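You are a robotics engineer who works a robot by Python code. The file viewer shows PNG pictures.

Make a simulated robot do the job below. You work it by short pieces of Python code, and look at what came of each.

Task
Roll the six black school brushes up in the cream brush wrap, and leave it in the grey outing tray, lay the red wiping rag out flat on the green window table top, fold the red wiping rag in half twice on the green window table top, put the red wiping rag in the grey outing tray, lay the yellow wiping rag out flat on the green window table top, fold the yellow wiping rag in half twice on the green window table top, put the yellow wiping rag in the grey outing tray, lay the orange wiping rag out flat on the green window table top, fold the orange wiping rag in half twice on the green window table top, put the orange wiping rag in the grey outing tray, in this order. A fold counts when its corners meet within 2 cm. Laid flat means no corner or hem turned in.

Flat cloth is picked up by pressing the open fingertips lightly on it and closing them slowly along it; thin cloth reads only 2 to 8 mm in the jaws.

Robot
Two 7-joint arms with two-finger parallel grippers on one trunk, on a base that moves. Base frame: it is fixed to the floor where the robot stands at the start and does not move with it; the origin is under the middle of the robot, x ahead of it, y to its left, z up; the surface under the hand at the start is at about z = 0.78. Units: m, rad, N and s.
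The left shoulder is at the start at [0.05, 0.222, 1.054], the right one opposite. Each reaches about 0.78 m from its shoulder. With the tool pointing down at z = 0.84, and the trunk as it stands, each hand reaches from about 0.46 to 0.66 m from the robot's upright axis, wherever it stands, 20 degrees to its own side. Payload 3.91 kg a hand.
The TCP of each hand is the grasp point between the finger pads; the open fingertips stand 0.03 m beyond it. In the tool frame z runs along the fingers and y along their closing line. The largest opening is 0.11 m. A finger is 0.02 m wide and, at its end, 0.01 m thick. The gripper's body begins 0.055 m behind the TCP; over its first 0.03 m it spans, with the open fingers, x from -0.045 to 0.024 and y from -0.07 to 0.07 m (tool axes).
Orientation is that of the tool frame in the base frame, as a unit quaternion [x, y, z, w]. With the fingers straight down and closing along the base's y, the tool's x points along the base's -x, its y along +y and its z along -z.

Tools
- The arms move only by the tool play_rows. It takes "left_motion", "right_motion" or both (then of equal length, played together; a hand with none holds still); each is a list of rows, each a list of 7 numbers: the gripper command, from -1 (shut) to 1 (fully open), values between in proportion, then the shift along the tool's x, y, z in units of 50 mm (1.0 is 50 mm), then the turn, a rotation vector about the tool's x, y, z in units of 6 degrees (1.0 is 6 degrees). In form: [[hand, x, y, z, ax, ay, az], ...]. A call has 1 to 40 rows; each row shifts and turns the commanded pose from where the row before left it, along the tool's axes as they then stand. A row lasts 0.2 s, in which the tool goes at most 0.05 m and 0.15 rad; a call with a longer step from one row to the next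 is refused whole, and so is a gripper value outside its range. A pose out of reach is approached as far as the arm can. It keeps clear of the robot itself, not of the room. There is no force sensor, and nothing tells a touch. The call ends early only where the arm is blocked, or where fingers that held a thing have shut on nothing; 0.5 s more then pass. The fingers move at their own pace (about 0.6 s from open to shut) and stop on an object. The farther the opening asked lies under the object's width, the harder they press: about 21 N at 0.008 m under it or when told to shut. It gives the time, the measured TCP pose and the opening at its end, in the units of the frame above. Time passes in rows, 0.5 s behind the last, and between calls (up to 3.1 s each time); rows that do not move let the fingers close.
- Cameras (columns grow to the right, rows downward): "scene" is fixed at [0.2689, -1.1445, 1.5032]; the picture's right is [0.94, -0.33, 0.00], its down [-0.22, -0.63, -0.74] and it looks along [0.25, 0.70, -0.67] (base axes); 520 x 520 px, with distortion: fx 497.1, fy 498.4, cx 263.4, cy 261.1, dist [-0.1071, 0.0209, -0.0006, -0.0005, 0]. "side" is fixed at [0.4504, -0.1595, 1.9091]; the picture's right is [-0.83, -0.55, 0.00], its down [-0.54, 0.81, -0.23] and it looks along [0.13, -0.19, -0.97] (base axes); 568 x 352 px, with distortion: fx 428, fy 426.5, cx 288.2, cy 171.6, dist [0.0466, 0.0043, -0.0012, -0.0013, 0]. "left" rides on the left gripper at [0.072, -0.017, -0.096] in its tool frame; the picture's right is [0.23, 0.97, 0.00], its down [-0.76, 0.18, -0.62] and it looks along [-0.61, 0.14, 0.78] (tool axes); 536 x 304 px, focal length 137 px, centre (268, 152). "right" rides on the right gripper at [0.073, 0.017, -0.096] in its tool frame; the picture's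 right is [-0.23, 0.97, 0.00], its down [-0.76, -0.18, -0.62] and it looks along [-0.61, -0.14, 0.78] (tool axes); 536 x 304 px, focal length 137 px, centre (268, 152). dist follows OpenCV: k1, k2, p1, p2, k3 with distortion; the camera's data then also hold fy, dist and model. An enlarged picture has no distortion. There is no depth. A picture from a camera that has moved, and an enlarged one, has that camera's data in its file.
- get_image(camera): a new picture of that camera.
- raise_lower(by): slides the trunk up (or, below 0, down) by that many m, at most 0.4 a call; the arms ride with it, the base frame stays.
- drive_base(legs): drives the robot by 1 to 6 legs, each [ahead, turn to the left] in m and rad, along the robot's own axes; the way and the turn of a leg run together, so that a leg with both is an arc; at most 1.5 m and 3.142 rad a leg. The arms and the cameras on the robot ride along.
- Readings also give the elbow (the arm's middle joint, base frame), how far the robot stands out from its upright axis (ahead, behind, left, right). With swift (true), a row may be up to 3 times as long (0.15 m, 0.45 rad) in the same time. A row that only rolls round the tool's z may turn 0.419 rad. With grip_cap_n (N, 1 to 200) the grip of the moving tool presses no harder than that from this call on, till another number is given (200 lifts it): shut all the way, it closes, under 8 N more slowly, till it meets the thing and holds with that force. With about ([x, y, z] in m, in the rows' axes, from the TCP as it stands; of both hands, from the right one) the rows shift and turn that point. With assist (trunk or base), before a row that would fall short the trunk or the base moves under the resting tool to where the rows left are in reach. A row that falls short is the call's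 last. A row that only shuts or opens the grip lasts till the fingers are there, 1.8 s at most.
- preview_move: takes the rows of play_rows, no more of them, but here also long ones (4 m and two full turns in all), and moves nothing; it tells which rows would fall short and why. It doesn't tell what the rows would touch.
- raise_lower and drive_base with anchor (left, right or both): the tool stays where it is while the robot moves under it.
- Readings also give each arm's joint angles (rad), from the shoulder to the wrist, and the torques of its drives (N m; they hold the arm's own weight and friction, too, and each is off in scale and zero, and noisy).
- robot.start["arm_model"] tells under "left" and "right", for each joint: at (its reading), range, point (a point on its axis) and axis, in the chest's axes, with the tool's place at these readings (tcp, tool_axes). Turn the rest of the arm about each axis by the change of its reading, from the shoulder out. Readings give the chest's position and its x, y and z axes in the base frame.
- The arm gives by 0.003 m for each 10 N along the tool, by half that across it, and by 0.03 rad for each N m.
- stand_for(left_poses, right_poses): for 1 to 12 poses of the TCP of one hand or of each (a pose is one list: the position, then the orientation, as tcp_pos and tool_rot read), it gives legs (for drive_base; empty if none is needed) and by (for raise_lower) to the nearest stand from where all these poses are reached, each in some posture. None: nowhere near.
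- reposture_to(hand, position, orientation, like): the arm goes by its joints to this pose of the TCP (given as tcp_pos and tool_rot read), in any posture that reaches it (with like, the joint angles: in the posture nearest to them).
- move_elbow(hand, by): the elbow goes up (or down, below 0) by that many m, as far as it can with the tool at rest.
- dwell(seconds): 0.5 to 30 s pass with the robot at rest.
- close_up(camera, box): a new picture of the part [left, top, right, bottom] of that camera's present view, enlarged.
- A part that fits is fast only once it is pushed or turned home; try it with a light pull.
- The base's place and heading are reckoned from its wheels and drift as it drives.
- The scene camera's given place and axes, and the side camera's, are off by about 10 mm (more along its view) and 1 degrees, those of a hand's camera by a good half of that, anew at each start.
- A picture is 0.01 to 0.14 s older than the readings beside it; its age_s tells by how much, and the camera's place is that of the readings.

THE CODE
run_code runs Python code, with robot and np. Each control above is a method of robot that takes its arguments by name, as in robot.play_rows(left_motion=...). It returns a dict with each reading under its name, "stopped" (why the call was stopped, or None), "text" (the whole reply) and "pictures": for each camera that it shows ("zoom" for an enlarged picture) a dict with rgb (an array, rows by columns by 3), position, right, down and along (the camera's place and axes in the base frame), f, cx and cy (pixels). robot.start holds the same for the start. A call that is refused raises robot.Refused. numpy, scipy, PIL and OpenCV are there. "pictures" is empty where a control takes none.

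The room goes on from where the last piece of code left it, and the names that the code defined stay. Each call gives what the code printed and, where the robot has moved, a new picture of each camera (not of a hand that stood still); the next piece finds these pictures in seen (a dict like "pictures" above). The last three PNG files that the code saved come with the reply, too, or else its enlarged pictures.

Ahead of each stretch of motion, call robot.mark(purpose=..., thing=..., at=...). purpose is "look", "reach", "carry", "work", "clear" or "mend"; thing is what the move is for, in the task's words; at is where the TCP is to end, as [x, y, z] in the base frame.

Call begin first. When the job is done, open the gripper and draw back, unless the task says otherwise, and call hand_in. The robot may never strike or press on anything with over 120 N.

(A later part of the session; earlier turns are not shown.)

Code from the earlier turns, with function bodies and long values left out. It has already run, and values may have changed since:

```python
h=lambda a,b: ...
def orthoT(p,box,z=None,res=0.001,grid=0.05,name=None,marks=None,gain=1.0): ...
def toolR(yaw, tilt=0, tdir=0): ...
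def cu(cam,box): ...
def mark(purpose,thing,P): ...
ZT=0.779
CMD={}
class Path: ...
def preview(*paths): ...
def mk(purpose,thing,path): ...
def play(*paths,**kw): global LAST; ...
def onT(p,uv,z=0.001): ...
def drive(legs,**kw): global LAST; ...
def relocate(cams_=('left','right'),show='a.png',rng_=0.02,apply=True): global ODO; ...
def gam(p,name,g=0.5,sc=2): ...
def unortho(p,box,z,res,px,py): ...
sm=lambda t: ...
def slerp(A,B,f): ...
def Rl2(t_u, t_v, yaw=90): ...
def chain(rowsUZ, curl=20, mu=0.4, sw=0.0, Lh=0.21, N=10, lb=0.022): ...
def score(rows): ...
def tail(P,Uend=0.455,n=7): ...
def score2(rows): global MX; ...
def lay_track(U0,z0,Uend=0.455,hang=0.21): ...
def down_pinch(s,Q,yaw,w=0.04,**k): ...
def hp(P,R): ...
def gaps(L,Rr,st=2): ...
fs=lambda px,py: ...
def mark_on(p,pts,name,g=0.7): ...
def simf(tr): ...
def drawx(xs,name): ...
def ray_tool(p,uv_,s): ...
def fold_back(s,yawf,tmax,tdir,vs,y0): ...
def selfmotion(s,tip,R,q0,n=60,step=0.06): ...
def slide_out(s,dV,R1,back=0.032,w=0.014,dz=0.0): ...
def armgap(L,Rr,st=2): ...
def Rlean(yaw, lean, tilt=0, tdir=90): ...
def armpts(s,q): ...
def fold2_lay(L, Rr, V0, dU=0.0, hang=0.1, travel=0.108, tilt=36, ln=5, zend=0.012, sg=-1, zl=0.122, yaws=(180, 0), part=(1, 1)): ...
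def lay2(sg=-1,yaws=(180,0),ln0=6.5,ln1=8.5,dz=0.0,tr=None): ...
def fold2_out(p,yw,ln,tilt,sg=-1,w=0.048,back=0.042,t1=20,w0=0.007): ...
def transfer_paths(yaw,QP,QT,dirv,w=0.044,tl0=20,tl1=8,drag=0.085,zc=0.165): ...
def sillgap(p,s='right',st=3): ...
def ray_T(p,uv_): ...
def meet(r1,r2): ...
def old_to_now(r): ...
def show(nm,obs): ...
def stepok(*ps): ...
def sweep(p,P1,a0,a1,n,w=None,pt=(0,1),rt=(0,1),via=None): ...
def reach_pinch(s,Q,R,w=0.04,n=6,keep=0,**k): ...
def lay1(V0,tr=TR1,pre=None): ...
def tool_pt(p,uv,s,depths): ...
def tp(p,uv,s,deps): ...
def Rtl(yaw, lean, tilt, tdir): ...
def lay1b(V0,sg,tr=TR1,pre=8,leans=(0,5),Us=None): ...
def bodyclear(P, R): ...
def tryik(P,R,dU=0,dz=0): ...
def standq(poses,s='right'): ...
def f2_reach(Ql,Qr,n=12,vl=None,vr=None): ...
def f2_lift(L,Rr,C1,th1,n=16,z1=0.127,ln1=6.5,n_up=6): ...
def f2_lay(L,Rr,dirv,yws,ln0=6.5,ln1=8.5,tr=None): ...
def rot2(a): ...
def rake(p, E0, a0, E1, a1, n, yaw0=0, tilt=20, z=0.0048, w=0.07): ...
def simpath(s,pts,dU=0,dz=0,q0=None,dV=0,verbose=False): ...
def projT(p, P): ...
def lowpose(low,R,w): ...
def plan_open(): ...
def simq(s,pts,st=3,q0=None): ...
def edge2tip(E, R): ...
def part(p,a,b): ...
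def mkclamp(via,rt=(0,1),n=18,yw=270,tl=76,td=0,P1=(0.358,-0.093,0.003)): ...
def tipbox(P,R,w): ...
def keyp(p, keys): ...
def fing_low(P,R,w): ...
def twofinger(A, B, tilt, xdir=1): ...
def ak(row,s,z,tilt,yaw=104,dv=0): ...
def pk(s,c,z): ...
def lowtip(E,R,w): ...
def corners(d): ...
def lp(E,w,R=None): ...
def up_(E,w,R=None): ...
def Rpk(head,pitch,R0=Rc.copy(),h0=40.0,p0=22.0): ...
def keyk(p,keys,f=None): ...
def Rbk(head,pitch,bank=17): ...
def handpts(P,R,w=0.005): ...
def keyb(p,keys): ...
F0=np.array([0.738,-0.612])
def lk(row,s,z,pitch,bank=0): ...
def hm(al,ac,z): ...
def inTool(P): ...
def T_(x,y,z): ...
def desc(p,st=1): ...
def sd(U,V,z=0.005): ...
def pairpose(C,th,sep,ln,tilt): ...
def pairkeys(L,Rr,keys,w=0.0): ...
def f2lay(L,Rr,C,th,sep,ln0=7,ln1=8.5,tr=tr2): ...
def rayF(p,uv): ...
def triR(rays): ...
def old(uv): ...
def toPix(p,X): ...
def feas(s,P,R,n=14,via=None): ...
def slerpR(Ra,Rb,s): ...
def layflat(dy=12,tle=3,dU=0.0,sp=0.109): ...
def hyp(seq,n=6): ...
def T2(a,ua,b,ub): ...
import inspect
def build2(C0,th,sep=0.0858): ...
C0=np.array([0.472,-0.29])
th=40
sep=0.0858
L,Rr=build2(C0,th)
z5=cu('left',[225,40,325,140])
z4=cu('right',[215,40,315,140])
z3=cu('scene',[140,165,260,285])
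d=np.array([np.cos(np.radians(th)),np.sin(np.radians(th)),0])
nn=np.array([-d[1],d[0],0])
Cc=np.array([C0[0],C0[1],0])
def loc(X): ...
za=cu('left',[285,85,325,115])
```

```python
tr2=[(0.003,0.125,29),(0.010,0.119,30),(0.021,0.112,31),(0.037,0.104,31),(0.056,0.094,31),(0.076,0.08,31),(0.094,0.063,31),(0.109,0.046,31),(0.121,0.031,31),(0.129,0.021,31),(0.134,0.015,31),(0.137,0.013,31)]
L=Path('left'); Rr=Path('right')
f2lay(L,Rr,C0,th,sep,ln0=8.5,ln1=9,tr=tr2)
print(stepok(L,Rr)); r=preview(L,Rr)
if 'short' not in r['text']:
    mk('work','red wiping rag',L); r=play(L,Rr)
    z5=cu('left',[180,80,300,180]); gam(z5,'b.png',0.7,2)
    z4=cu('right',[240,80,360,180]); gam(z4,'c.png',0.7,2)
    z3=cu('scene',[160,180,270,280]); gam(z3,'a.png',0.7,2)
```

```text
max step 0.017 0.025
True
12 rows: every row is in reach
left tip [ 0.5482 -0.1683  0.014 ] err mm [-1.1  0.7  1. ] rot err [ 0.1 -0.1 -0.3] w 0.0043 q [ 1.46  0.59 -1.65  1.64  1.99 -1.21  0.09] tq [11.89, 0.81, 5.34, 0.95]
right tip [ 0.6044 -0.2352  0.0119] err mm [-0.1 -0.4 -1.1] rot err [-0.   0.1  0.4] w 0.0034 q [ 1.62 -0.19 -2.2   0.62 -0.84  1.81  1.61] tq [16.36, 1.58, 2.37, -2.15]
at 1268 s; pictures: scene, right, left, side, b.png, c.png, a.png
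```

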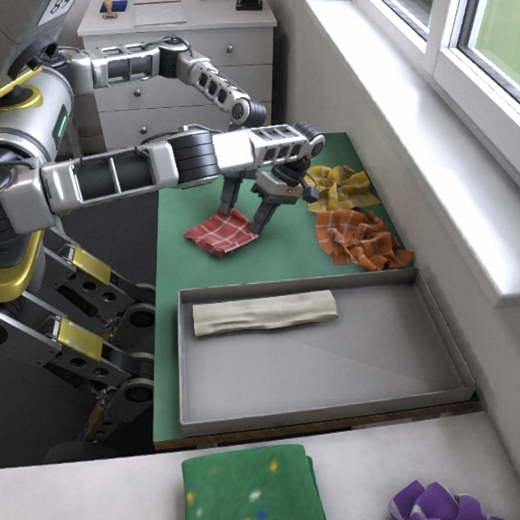

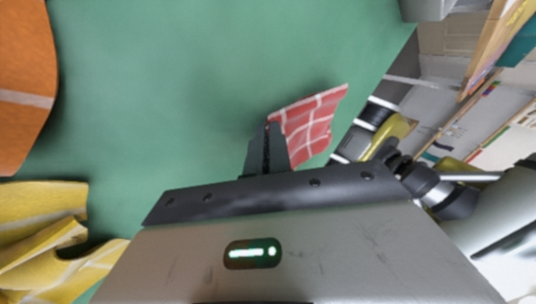

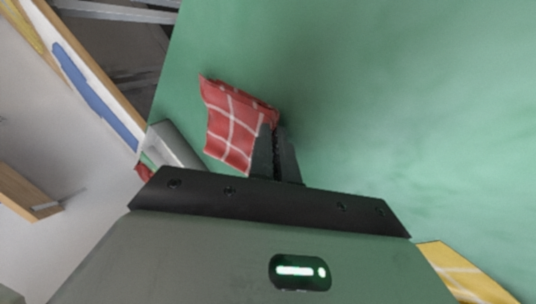

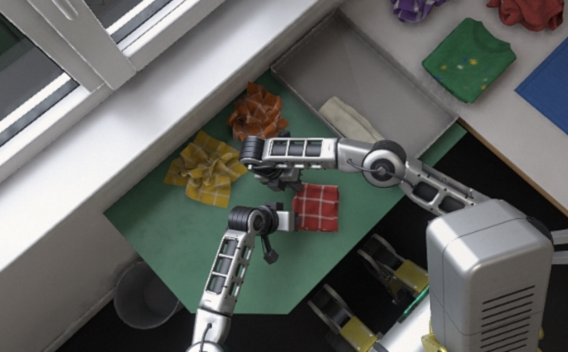

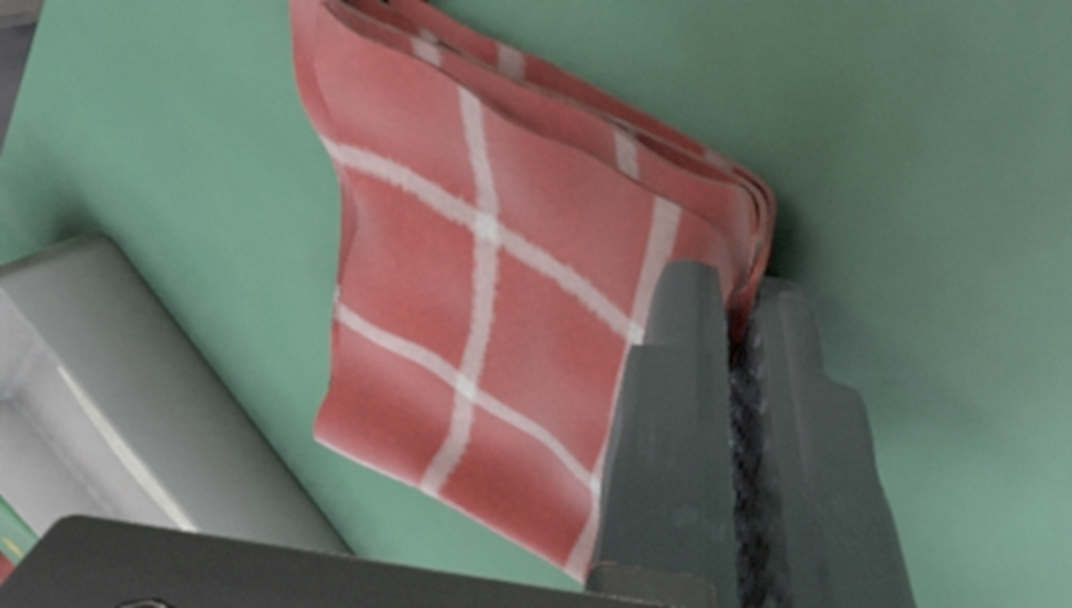

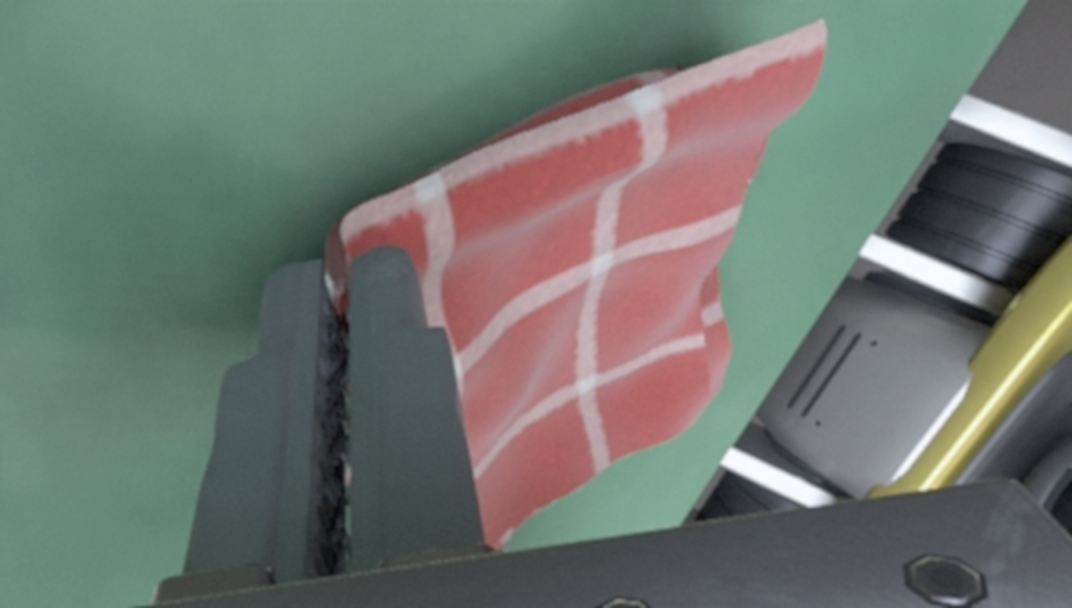

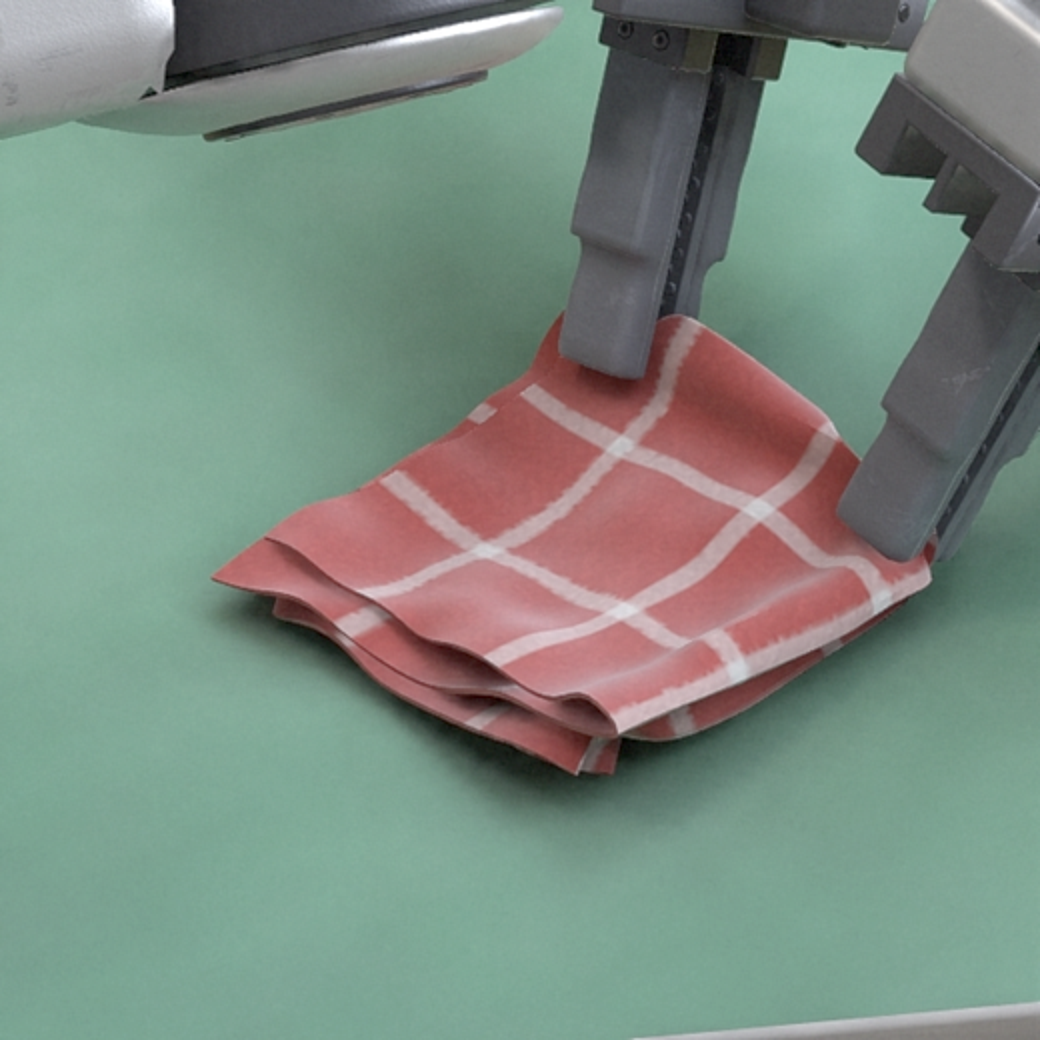

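```python
za=cu('left',[190,65,240,105]); gam(za,'a.png',0.6,2)
zb=cu('scene',[178,220,218,260]); gam(zb,'b.png',0.6,2)
pd=cu('side',[285,175,350,240]); gam(pd,'c.png',0.7,2)
```

```text
at 1268 s; pictures: a.png, b.png, c.png
```

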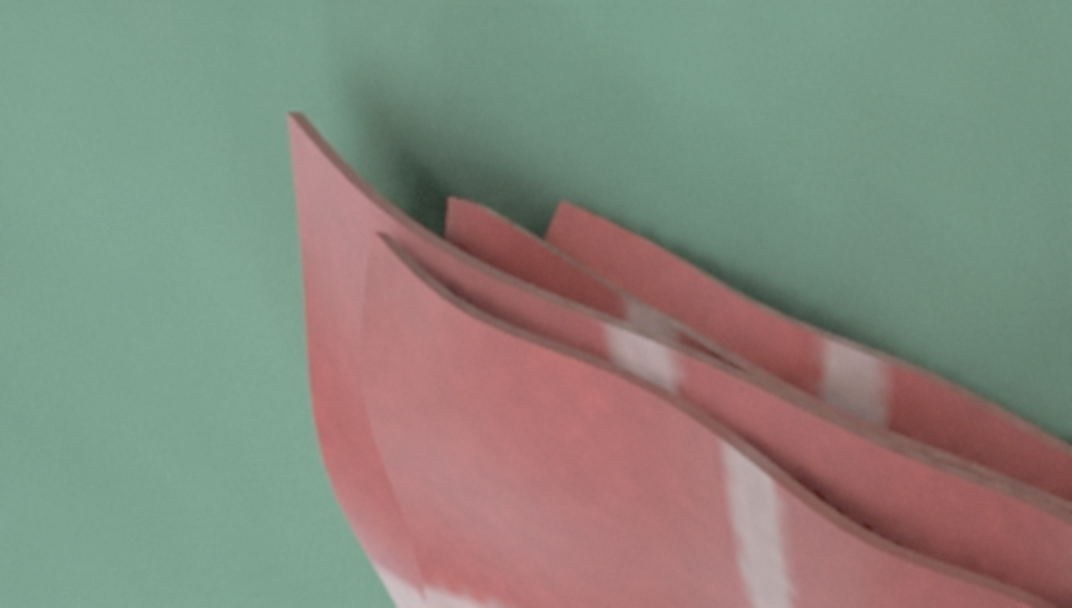

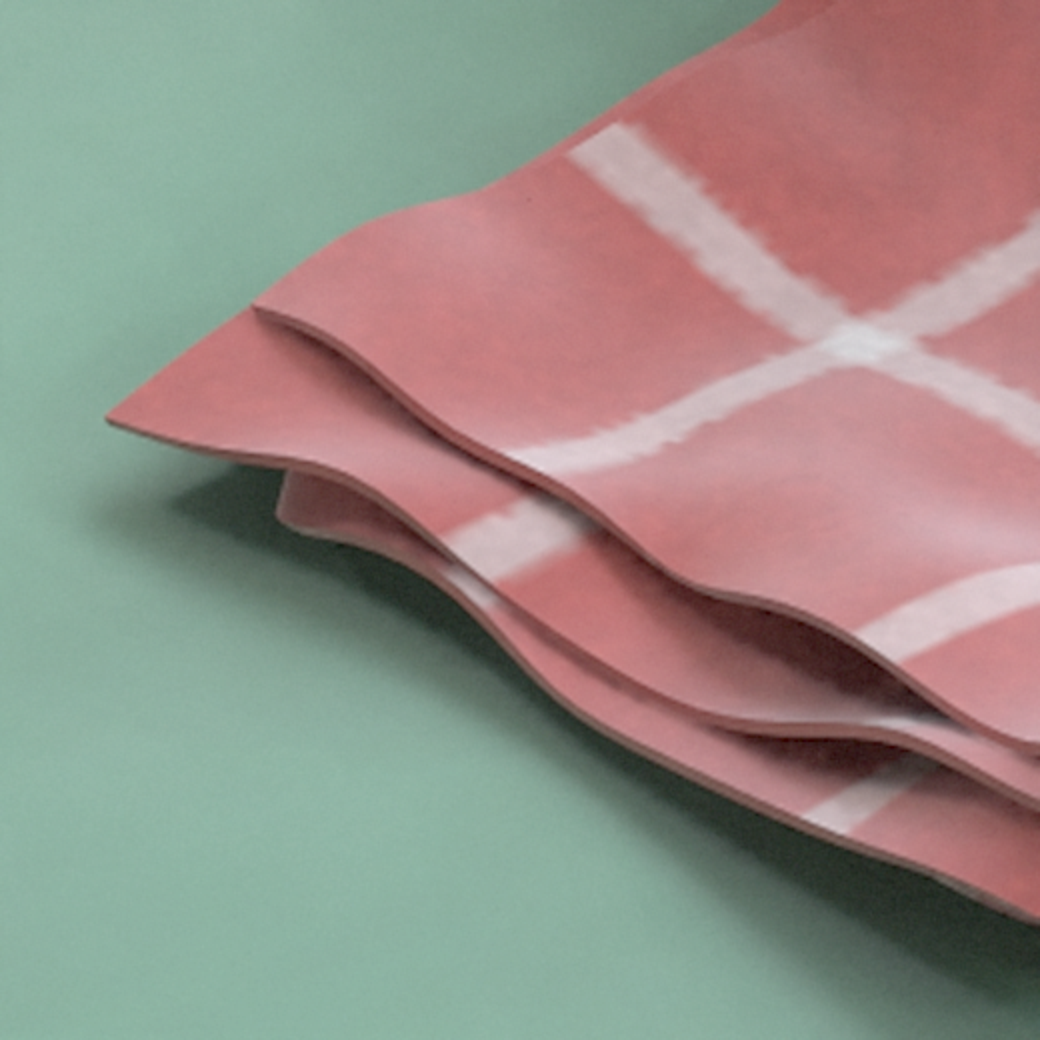

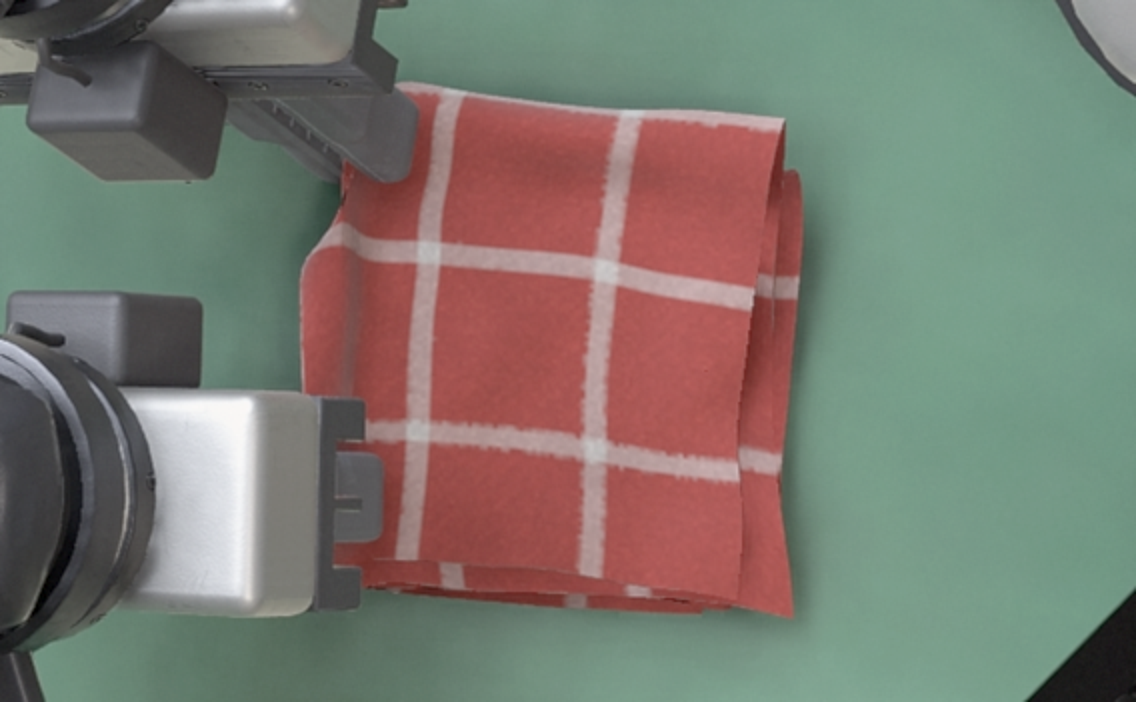

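```python
def f2out(th,w=0.044,back=0.04,t0=31,t1=18,ln=9):
    d=np.array([np.cos(np.radians(th)),np.sin(np.radians(th)),0]); out=[]
    for k,s in enumerate(('left','right')):
        p=Path(s); P,R,_=CMD[s]; P=P.copy()
        u=R[:,1]*(1 if R[2,1]>0 else -1)
        for ww in (0.018,0.033,w,w):
            p.add(P+u*(ww-0.007)/2,R,ww)
        Pe=p.pts[-1][0]
        for i in range(1,6):
            f=i/5
            Ri=pairpose(np.zeros(3),th,0.09,ln,t0+(t1-t0)*f)[k][1]
            p.add(Pe+d*back*f+np.array([0,0,0.02*f]),Ri,w)
        out.append(p)
    return out
L,Rr=f2out(th)
L.to(np.array([0.51,-0.10,0.075]),Rlean(130,12),0.03,n=6,via=[L.pts[-1][0]+np.array([-0.005,0.01,0.03])])
Rr.to(np.array([0.575,-0.27,0.075]),Rlean(-50,8),0.044,n=6,via=[Rr.pts[-1][0]+np.array([0.0,-0.005,0.03])])
print(stepok(L,Rr)); r=preview(L,Rr); armgap(L,Rr,2)
if 'short' not in r['text']:
    mk('clear','red wiping rag',L); r=play(L,Rr)
    z3=cu('scene',[165,180,275,280]); gam(z3,'a.png',0.7,2)
    z5=cu('left',[180,80,300,180]); gam(z5,'b.png',0.7,2)
    pd=cu('side',[275,170,350,240]); gam(pd,'c.png',0.7,2)
```

```text
max step 0.053 0.02
True
15 rows: every row is in reach
(0, 17, (0.08)) (2, 17, (0.09)) (4, 17, (0.09)) (6, 17, (0.12)) (8, 17, (0.13)) (10, 24, (0.14)) (12, 58, (0.16)) (14, 97, (0.17)) (15, 109, (0.17))
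[ 1.8   0.79 -1.74  2.23  1.58 -1.29  0.56] [ 2.05  0.39 -2.13  1.69 -1.    1.14  1.91]
left tip [ 0.509  -0.0989  0.0764] err mm [-1.   1.1  1.4] rot err [-0.  -0.  -0.1] w 0.0304 q [ 1.81  0.79 -1.74  2.23  1.59 -1.29  0.56] tq [9.56, -0.82, 5.25, -1.21]
right tip [ 0.5751 -0.2706  0.0739] err mm [ 0.1 -0.6 -1.1] rot err [-0.1 -0.1  0.2] w 0.044 q [ 2.07  0.39 -2.15  1.7  -0.98  1.13  1.9 ] tq [13.14, 0.51, 5.4, -1.46]
at 1271 s; pictures: scene, right, left, side, a.png, b.png, c.png
```

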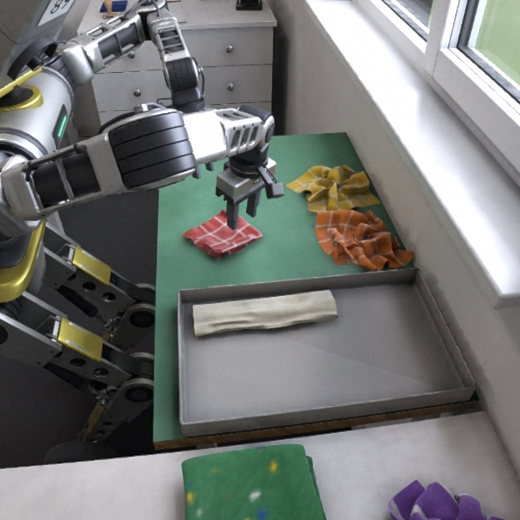

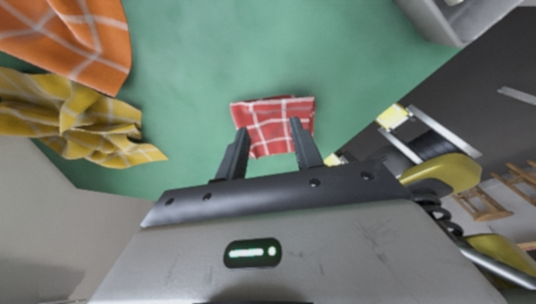

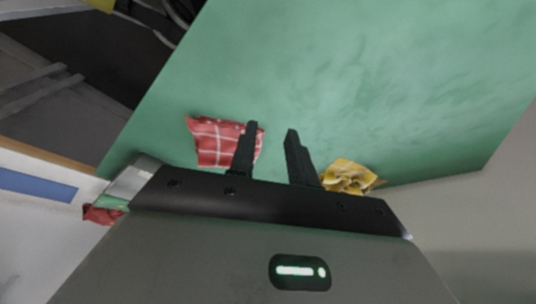

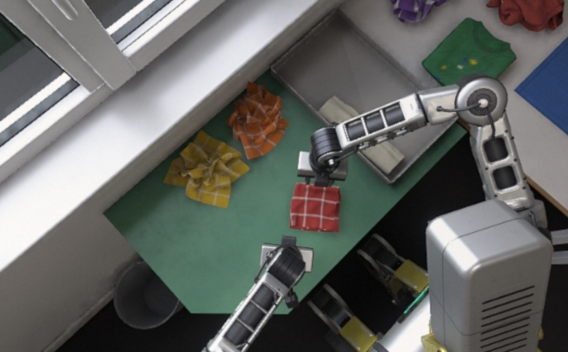

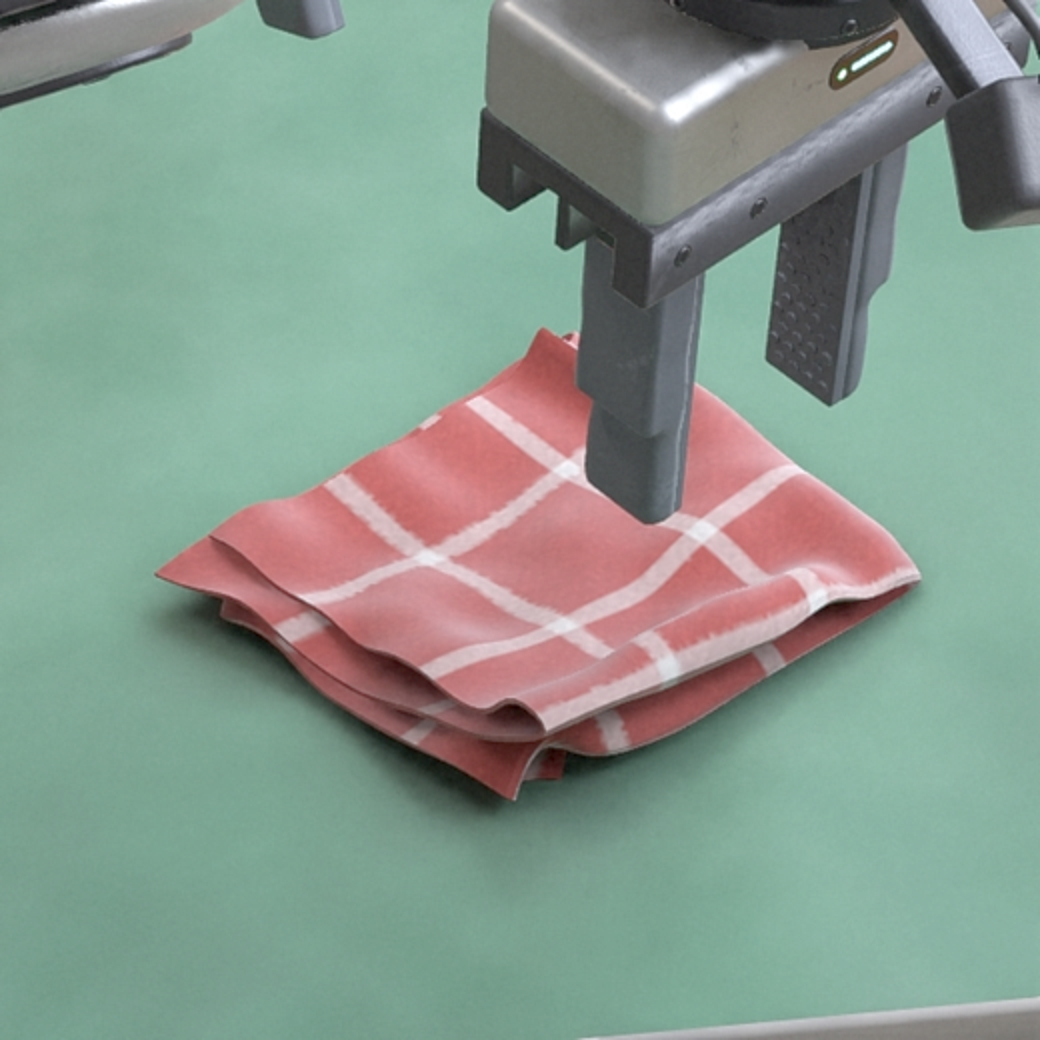

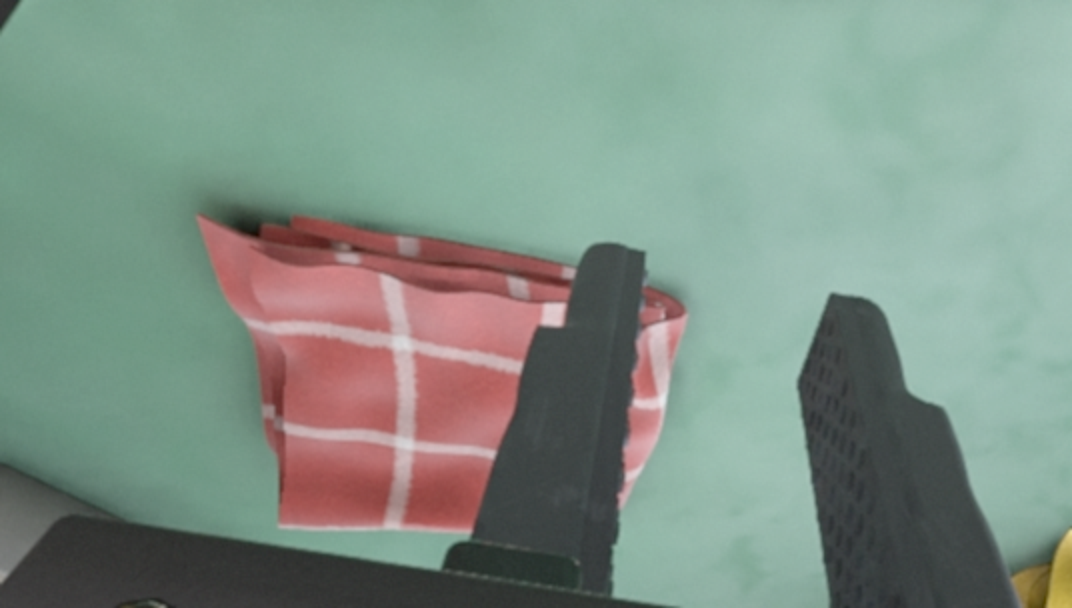

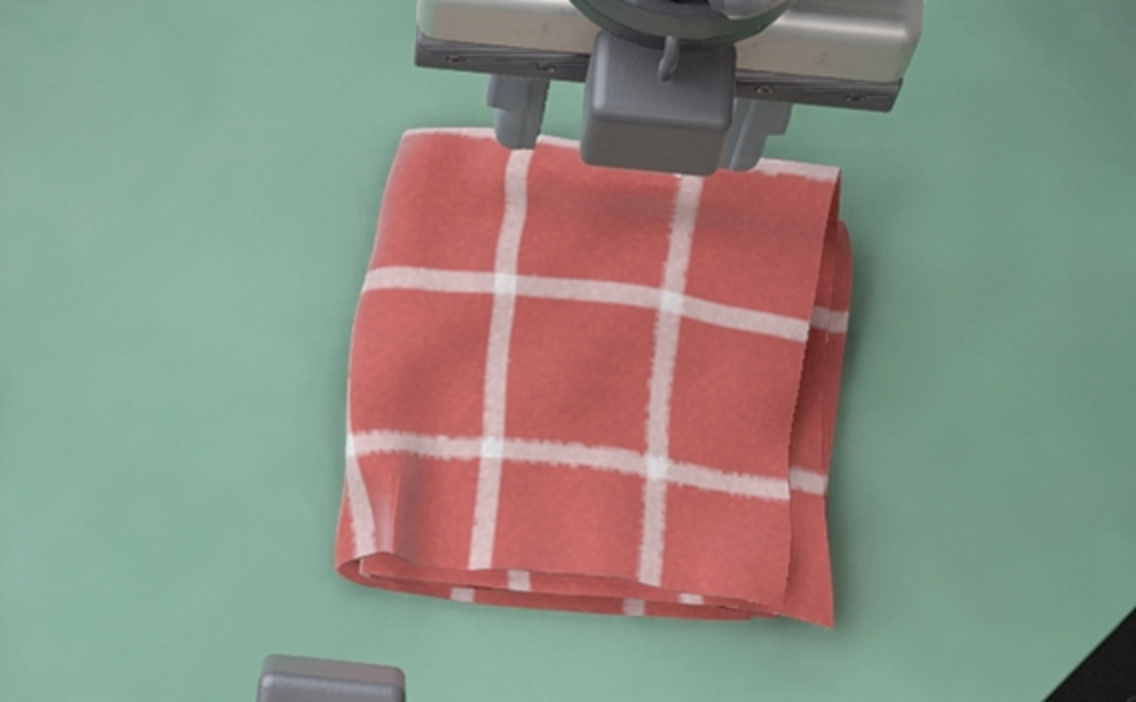

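```python
za=cu('left',[180,105,220,135]); gam(za,'a.png',0.6,2)
zb=cu('scene',[178,220,218,260]); gam(zb,'b.png',0.6,2)
zc=cu('side',[285,212,347,240]); gam(zc,'c.png',0.6,2)
```

```text
at 1271 s; pictures: a.png, b.png, c.png
```

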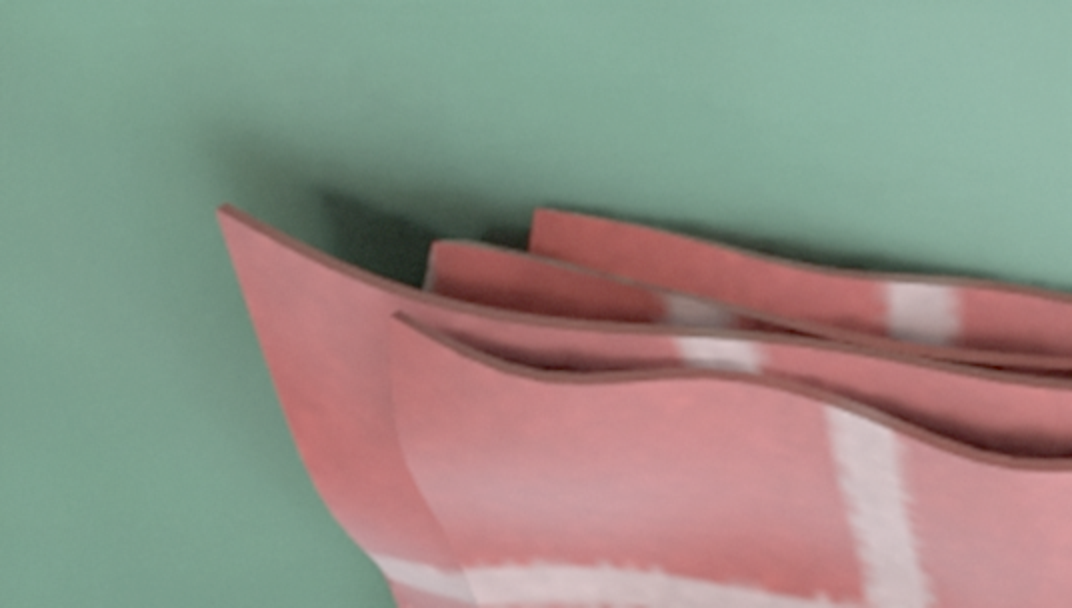

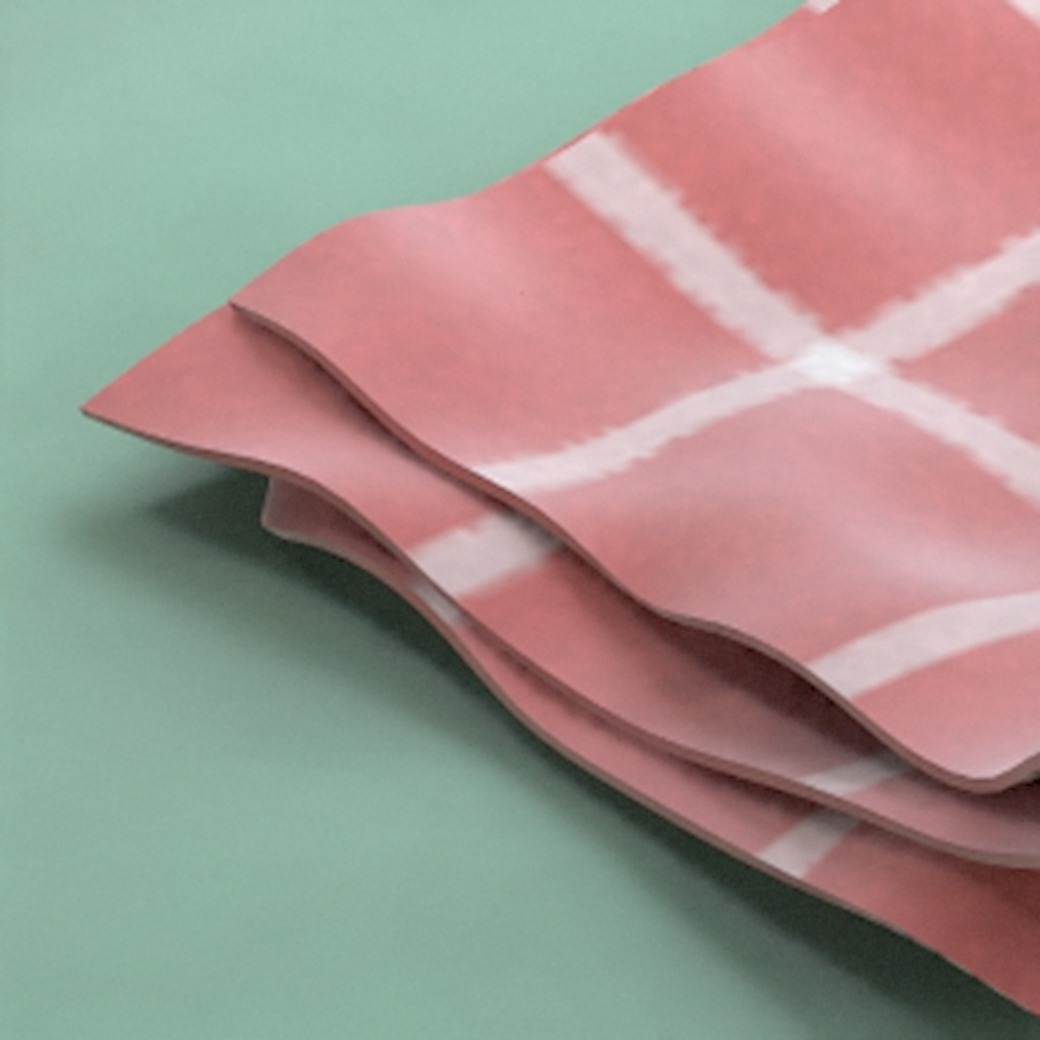

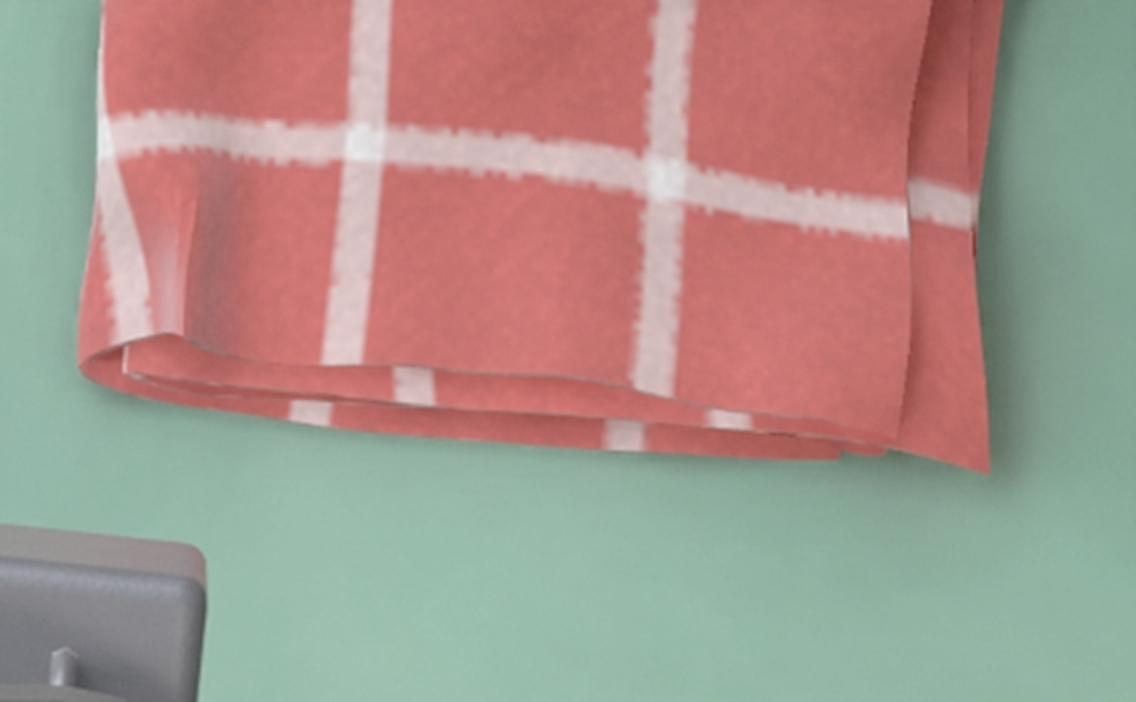

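```python
import itertools
def corners(obs):
    X={}
    for k,v in obs.items():
        P,e=triR([rayF(p,h(*uv)) for p,uv in v]); X[k]=P; print(k,np.round(P,4),np.round(np.array(e)*1000,1))
    for a,b in itertools.combinations(X,2): print(a,b,round(1000*np.linalg.norm(X[a]-X[b]),1))
    return X
X=corners({'NL':[(za,(395,316)),(zc,(897,441)),(zb,(232,303))],'NR':[(za,(220,208)),(zc,(990,473)),(zb,(82,409))],'FR':[(za,(436,242)),(zc,(886,454))],'FL':[(za,(537,210)),(zc,(839,458))]})
print(T2(zb,(263,523),za,(436,242)))
```

```text
NL [ 0.462  -0.2203  0.0143] [0.1 0.5 0.6]
NR [ 0.4494 -0.2271  0.0097] [0.4 0.3 0.6]
FR [ 0.4613 -0.219   0.0064] [0. 0.]
FL [ 0.4654 -0.2145  0.0011] [0.1 0.1]
NL NR 15.1
NL FR 8.0
NL FL 14.8
NR FR 14.8
NR FL 22.2
FR FL 8.1
(array([ 0.4632, -0.2284, -0.0029]), 0.2)
at 1271 s; pictures: none, as the robot has not moved
```

```python
for k,v in list(globals().items()):
    try:
        a=np.array(v,dtype=float)
        if a.shape==(7,): print(k,np.round(a,2))
    except Exception: pass
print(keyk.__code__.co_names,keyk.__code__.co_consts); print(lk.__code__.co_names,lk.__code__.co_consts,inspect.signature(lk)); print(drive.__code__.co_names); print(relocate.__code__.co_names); print(F0)
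def pindrag(s,C,dd,C1,dd1,w=0.06,z=0.0047,n=16,na=6,ysg=-1):
    p=Path(s)
    R0_=toolR(dd+90*ysg)
    p.to(np.array([C[0],C[1],0.022]),R0_,w,n=na,via=[np.array([C[0],C[1],0.05])])
    p.add(np.array([C[0],C[1],0.012]),R0_,w).add(np.array([C[0],C[1],z]),R0_,w).wait(1)
    for i in range(1,n+1):
        t=i/n; s1=t*t*(3-2*t); ta=min(1,t*1.35); sa=ta*ta*(3-2*ta)
        p.add(np.array([C[0]+(C1[0]-C[0])*s1,C[1]+(C1[1]-C[1])*s1,z]),toolR(dd+(dd1-dd)*sa+90*ysg),w)
    return p
Rr=pindrag('right',(0.531,-0.2123),39.5,(0.417,-0.215),85)
Rr.wait(1).add(np.array([0.417,-0.215,0.012]),toolR(-5),0.06).to(np.array([0.425,-0.23,0.07]),None,0.05,n=4)
L=Path('left').to(np.array([0.47,0.03,0.12]),toolR(125,15,-60),0.03,n=8); L.wait(len(Rr.pts)-len(L.pts))
print(stepok(L,Rr)); r=preview(L,Rr); armgap(L,Rr,4)
```

```text
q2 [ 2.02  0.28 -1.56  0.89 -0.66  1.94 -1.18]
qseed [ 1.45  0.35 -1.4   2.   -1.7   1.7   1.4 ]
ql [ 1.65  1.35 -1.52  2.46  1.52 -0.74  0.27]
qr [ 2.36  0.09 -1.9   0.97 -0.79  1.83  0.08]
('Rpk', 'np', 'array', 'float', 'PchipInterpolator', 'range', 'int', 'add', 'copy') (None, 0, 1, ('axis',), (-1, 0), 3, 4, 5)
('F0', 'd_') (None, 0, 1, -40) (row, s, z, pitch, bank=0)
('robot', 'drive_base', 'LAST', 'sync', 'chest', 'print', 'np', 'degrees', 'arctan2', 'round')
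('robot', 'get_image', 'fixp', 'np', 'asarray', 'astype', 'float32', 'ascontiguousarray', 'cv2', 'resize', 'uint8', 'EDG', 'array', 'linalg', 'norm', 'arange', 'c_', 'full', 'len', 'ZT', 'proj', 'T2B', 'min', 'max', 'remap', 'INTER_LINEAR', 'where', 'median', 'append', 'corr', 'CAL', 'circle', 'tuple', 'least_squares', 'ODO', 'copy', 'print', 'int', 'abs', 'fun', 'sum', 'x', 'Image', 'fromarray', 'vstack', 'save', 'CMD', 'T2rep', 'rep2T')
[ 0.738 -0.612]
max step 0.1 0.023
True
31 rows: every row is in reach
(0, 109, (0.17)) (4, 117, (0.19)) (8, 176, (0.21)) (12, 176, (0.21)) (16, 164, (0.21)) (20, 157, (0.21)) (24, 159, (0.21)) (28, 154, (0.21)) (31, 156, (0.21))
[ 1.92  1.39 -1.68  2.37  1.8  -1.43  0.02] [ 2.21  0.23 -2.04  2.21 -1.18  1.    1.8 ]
at 1271 s; pictures: scene, side
```

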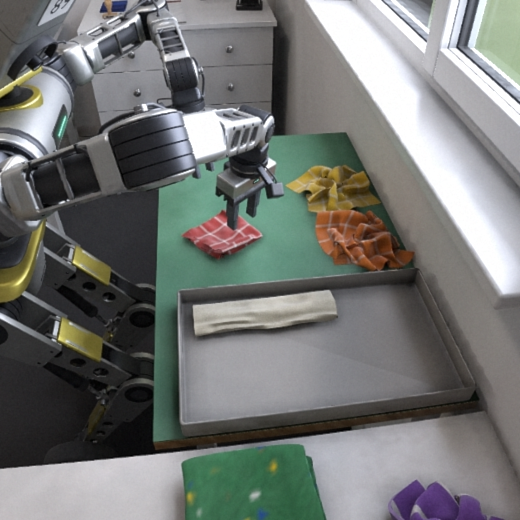

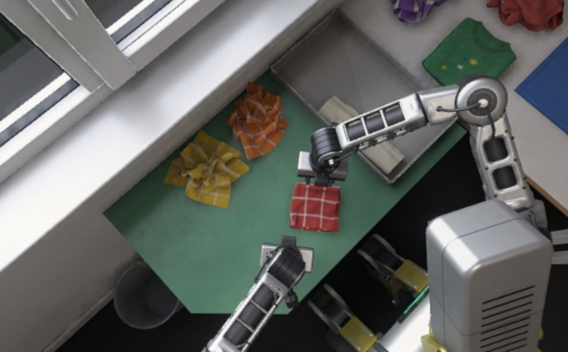

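```python
mk('carry','red wiping rag',Rr); r=play(L,Rr)
z3=cu('scene',[135,180,245,280]); gam(z3,'a.png',0.7,2)
z4=cu('right',[200,70,360,190]); gam(z4,'b.png',0.7,2)
pd=cu('side',[310,180,400,270]); orthoT(pd,(0.35,0.52,-0.31,-0.13),z=ZT+0.008,res=0.00025,grid=0.02,name='c.png')
```

```text
left tip [0.4687 0.0309 0.1215] err mm [-1.3  0.9  1.5] rot err [0.3 0.2 0.1] w 0.0304 q [ 1.88  1.39 -1.63  2.37  1.81 -1.45  0.03] tq [5.46, -2.43, 4.75, -1.17]
right tip [ 0.4243 -0.2316  0.0695] err mm [-0.7 -1.6 -0.5] rot err [ 0.2 -0.1  0.2] w 0.0499 q [ 2.21  0.24 -2.04  2.21 -1.18  1.    1.8 ] tq [9.25, 1.05, 4.33, -1.57]
at 1278 s; pictures: scene, right, left, side, a.png, b.png, c.png
```

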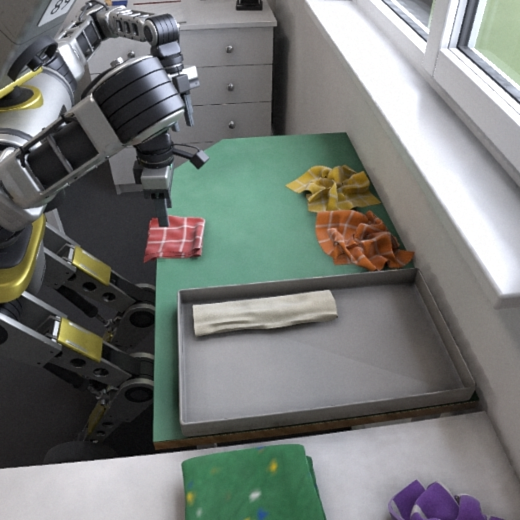

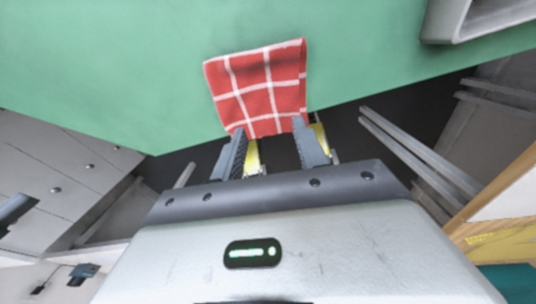

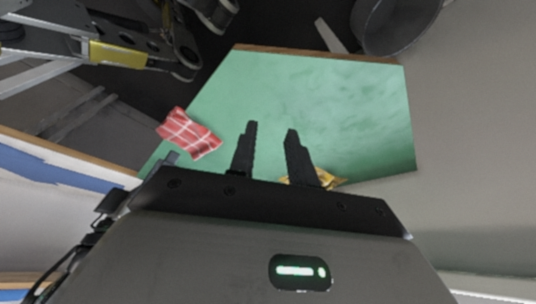

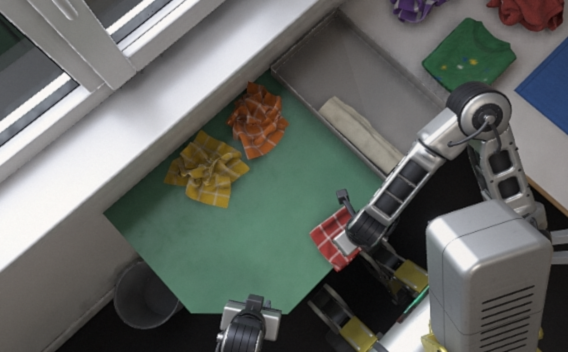

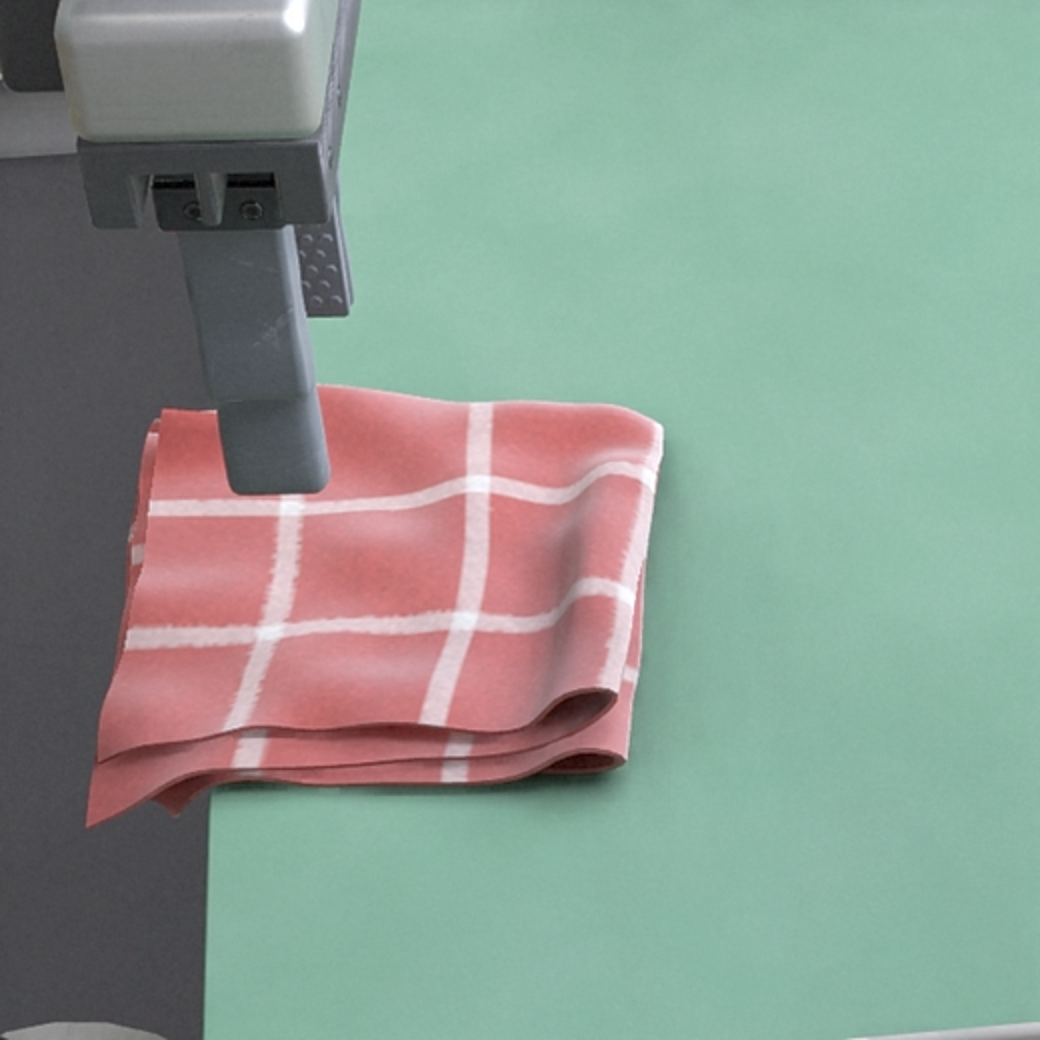

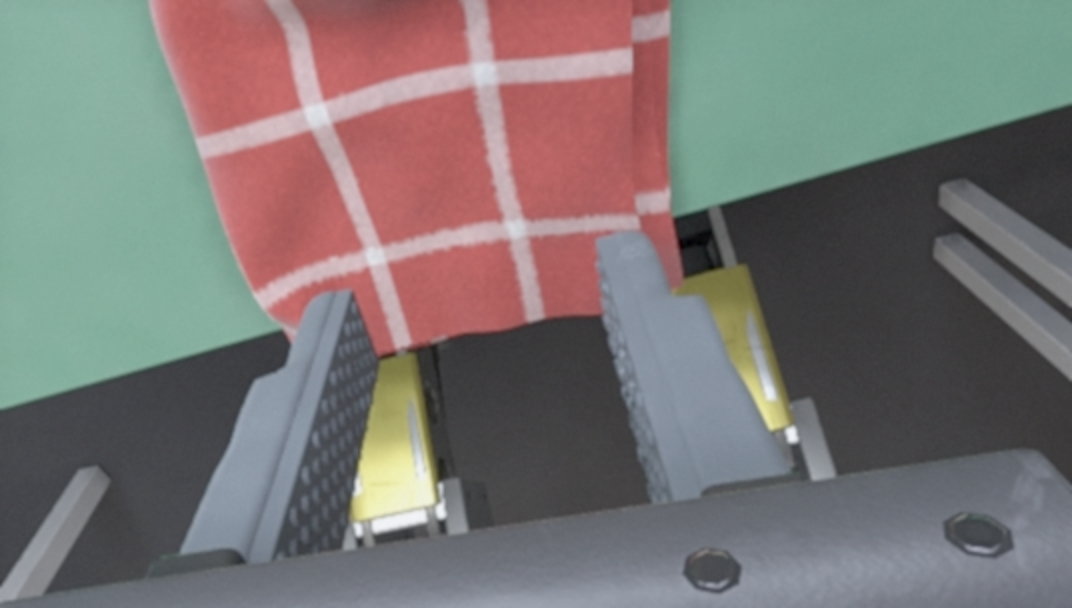

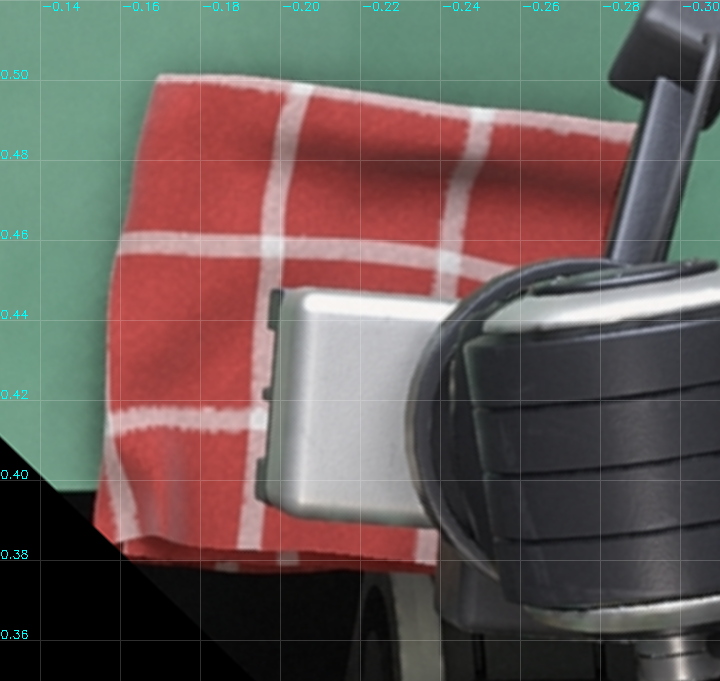

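```python
mark('reach','red wiping rag',np.array([0.255,-0.23,0.07]))
drive([[-0.17,0]])
relocate()
print({s:np.round(CMD[s][0],4) for s in CMD})
```

```text
chest [-0.025  -0.2055  1.0487] heading 0.4 None
points 131 inliers 126 ODO [ 0.0044  0.0067 -0.014 ] -> [ 0.0038  0.0045 -0.011 ]
{'left': array([0.2931, 0.03  , 0.1216]), 'right': array([ 0.2505, -0.2326,  0.0693])}
at 1280 s; pictures: scene, right, left, side, a.png
```

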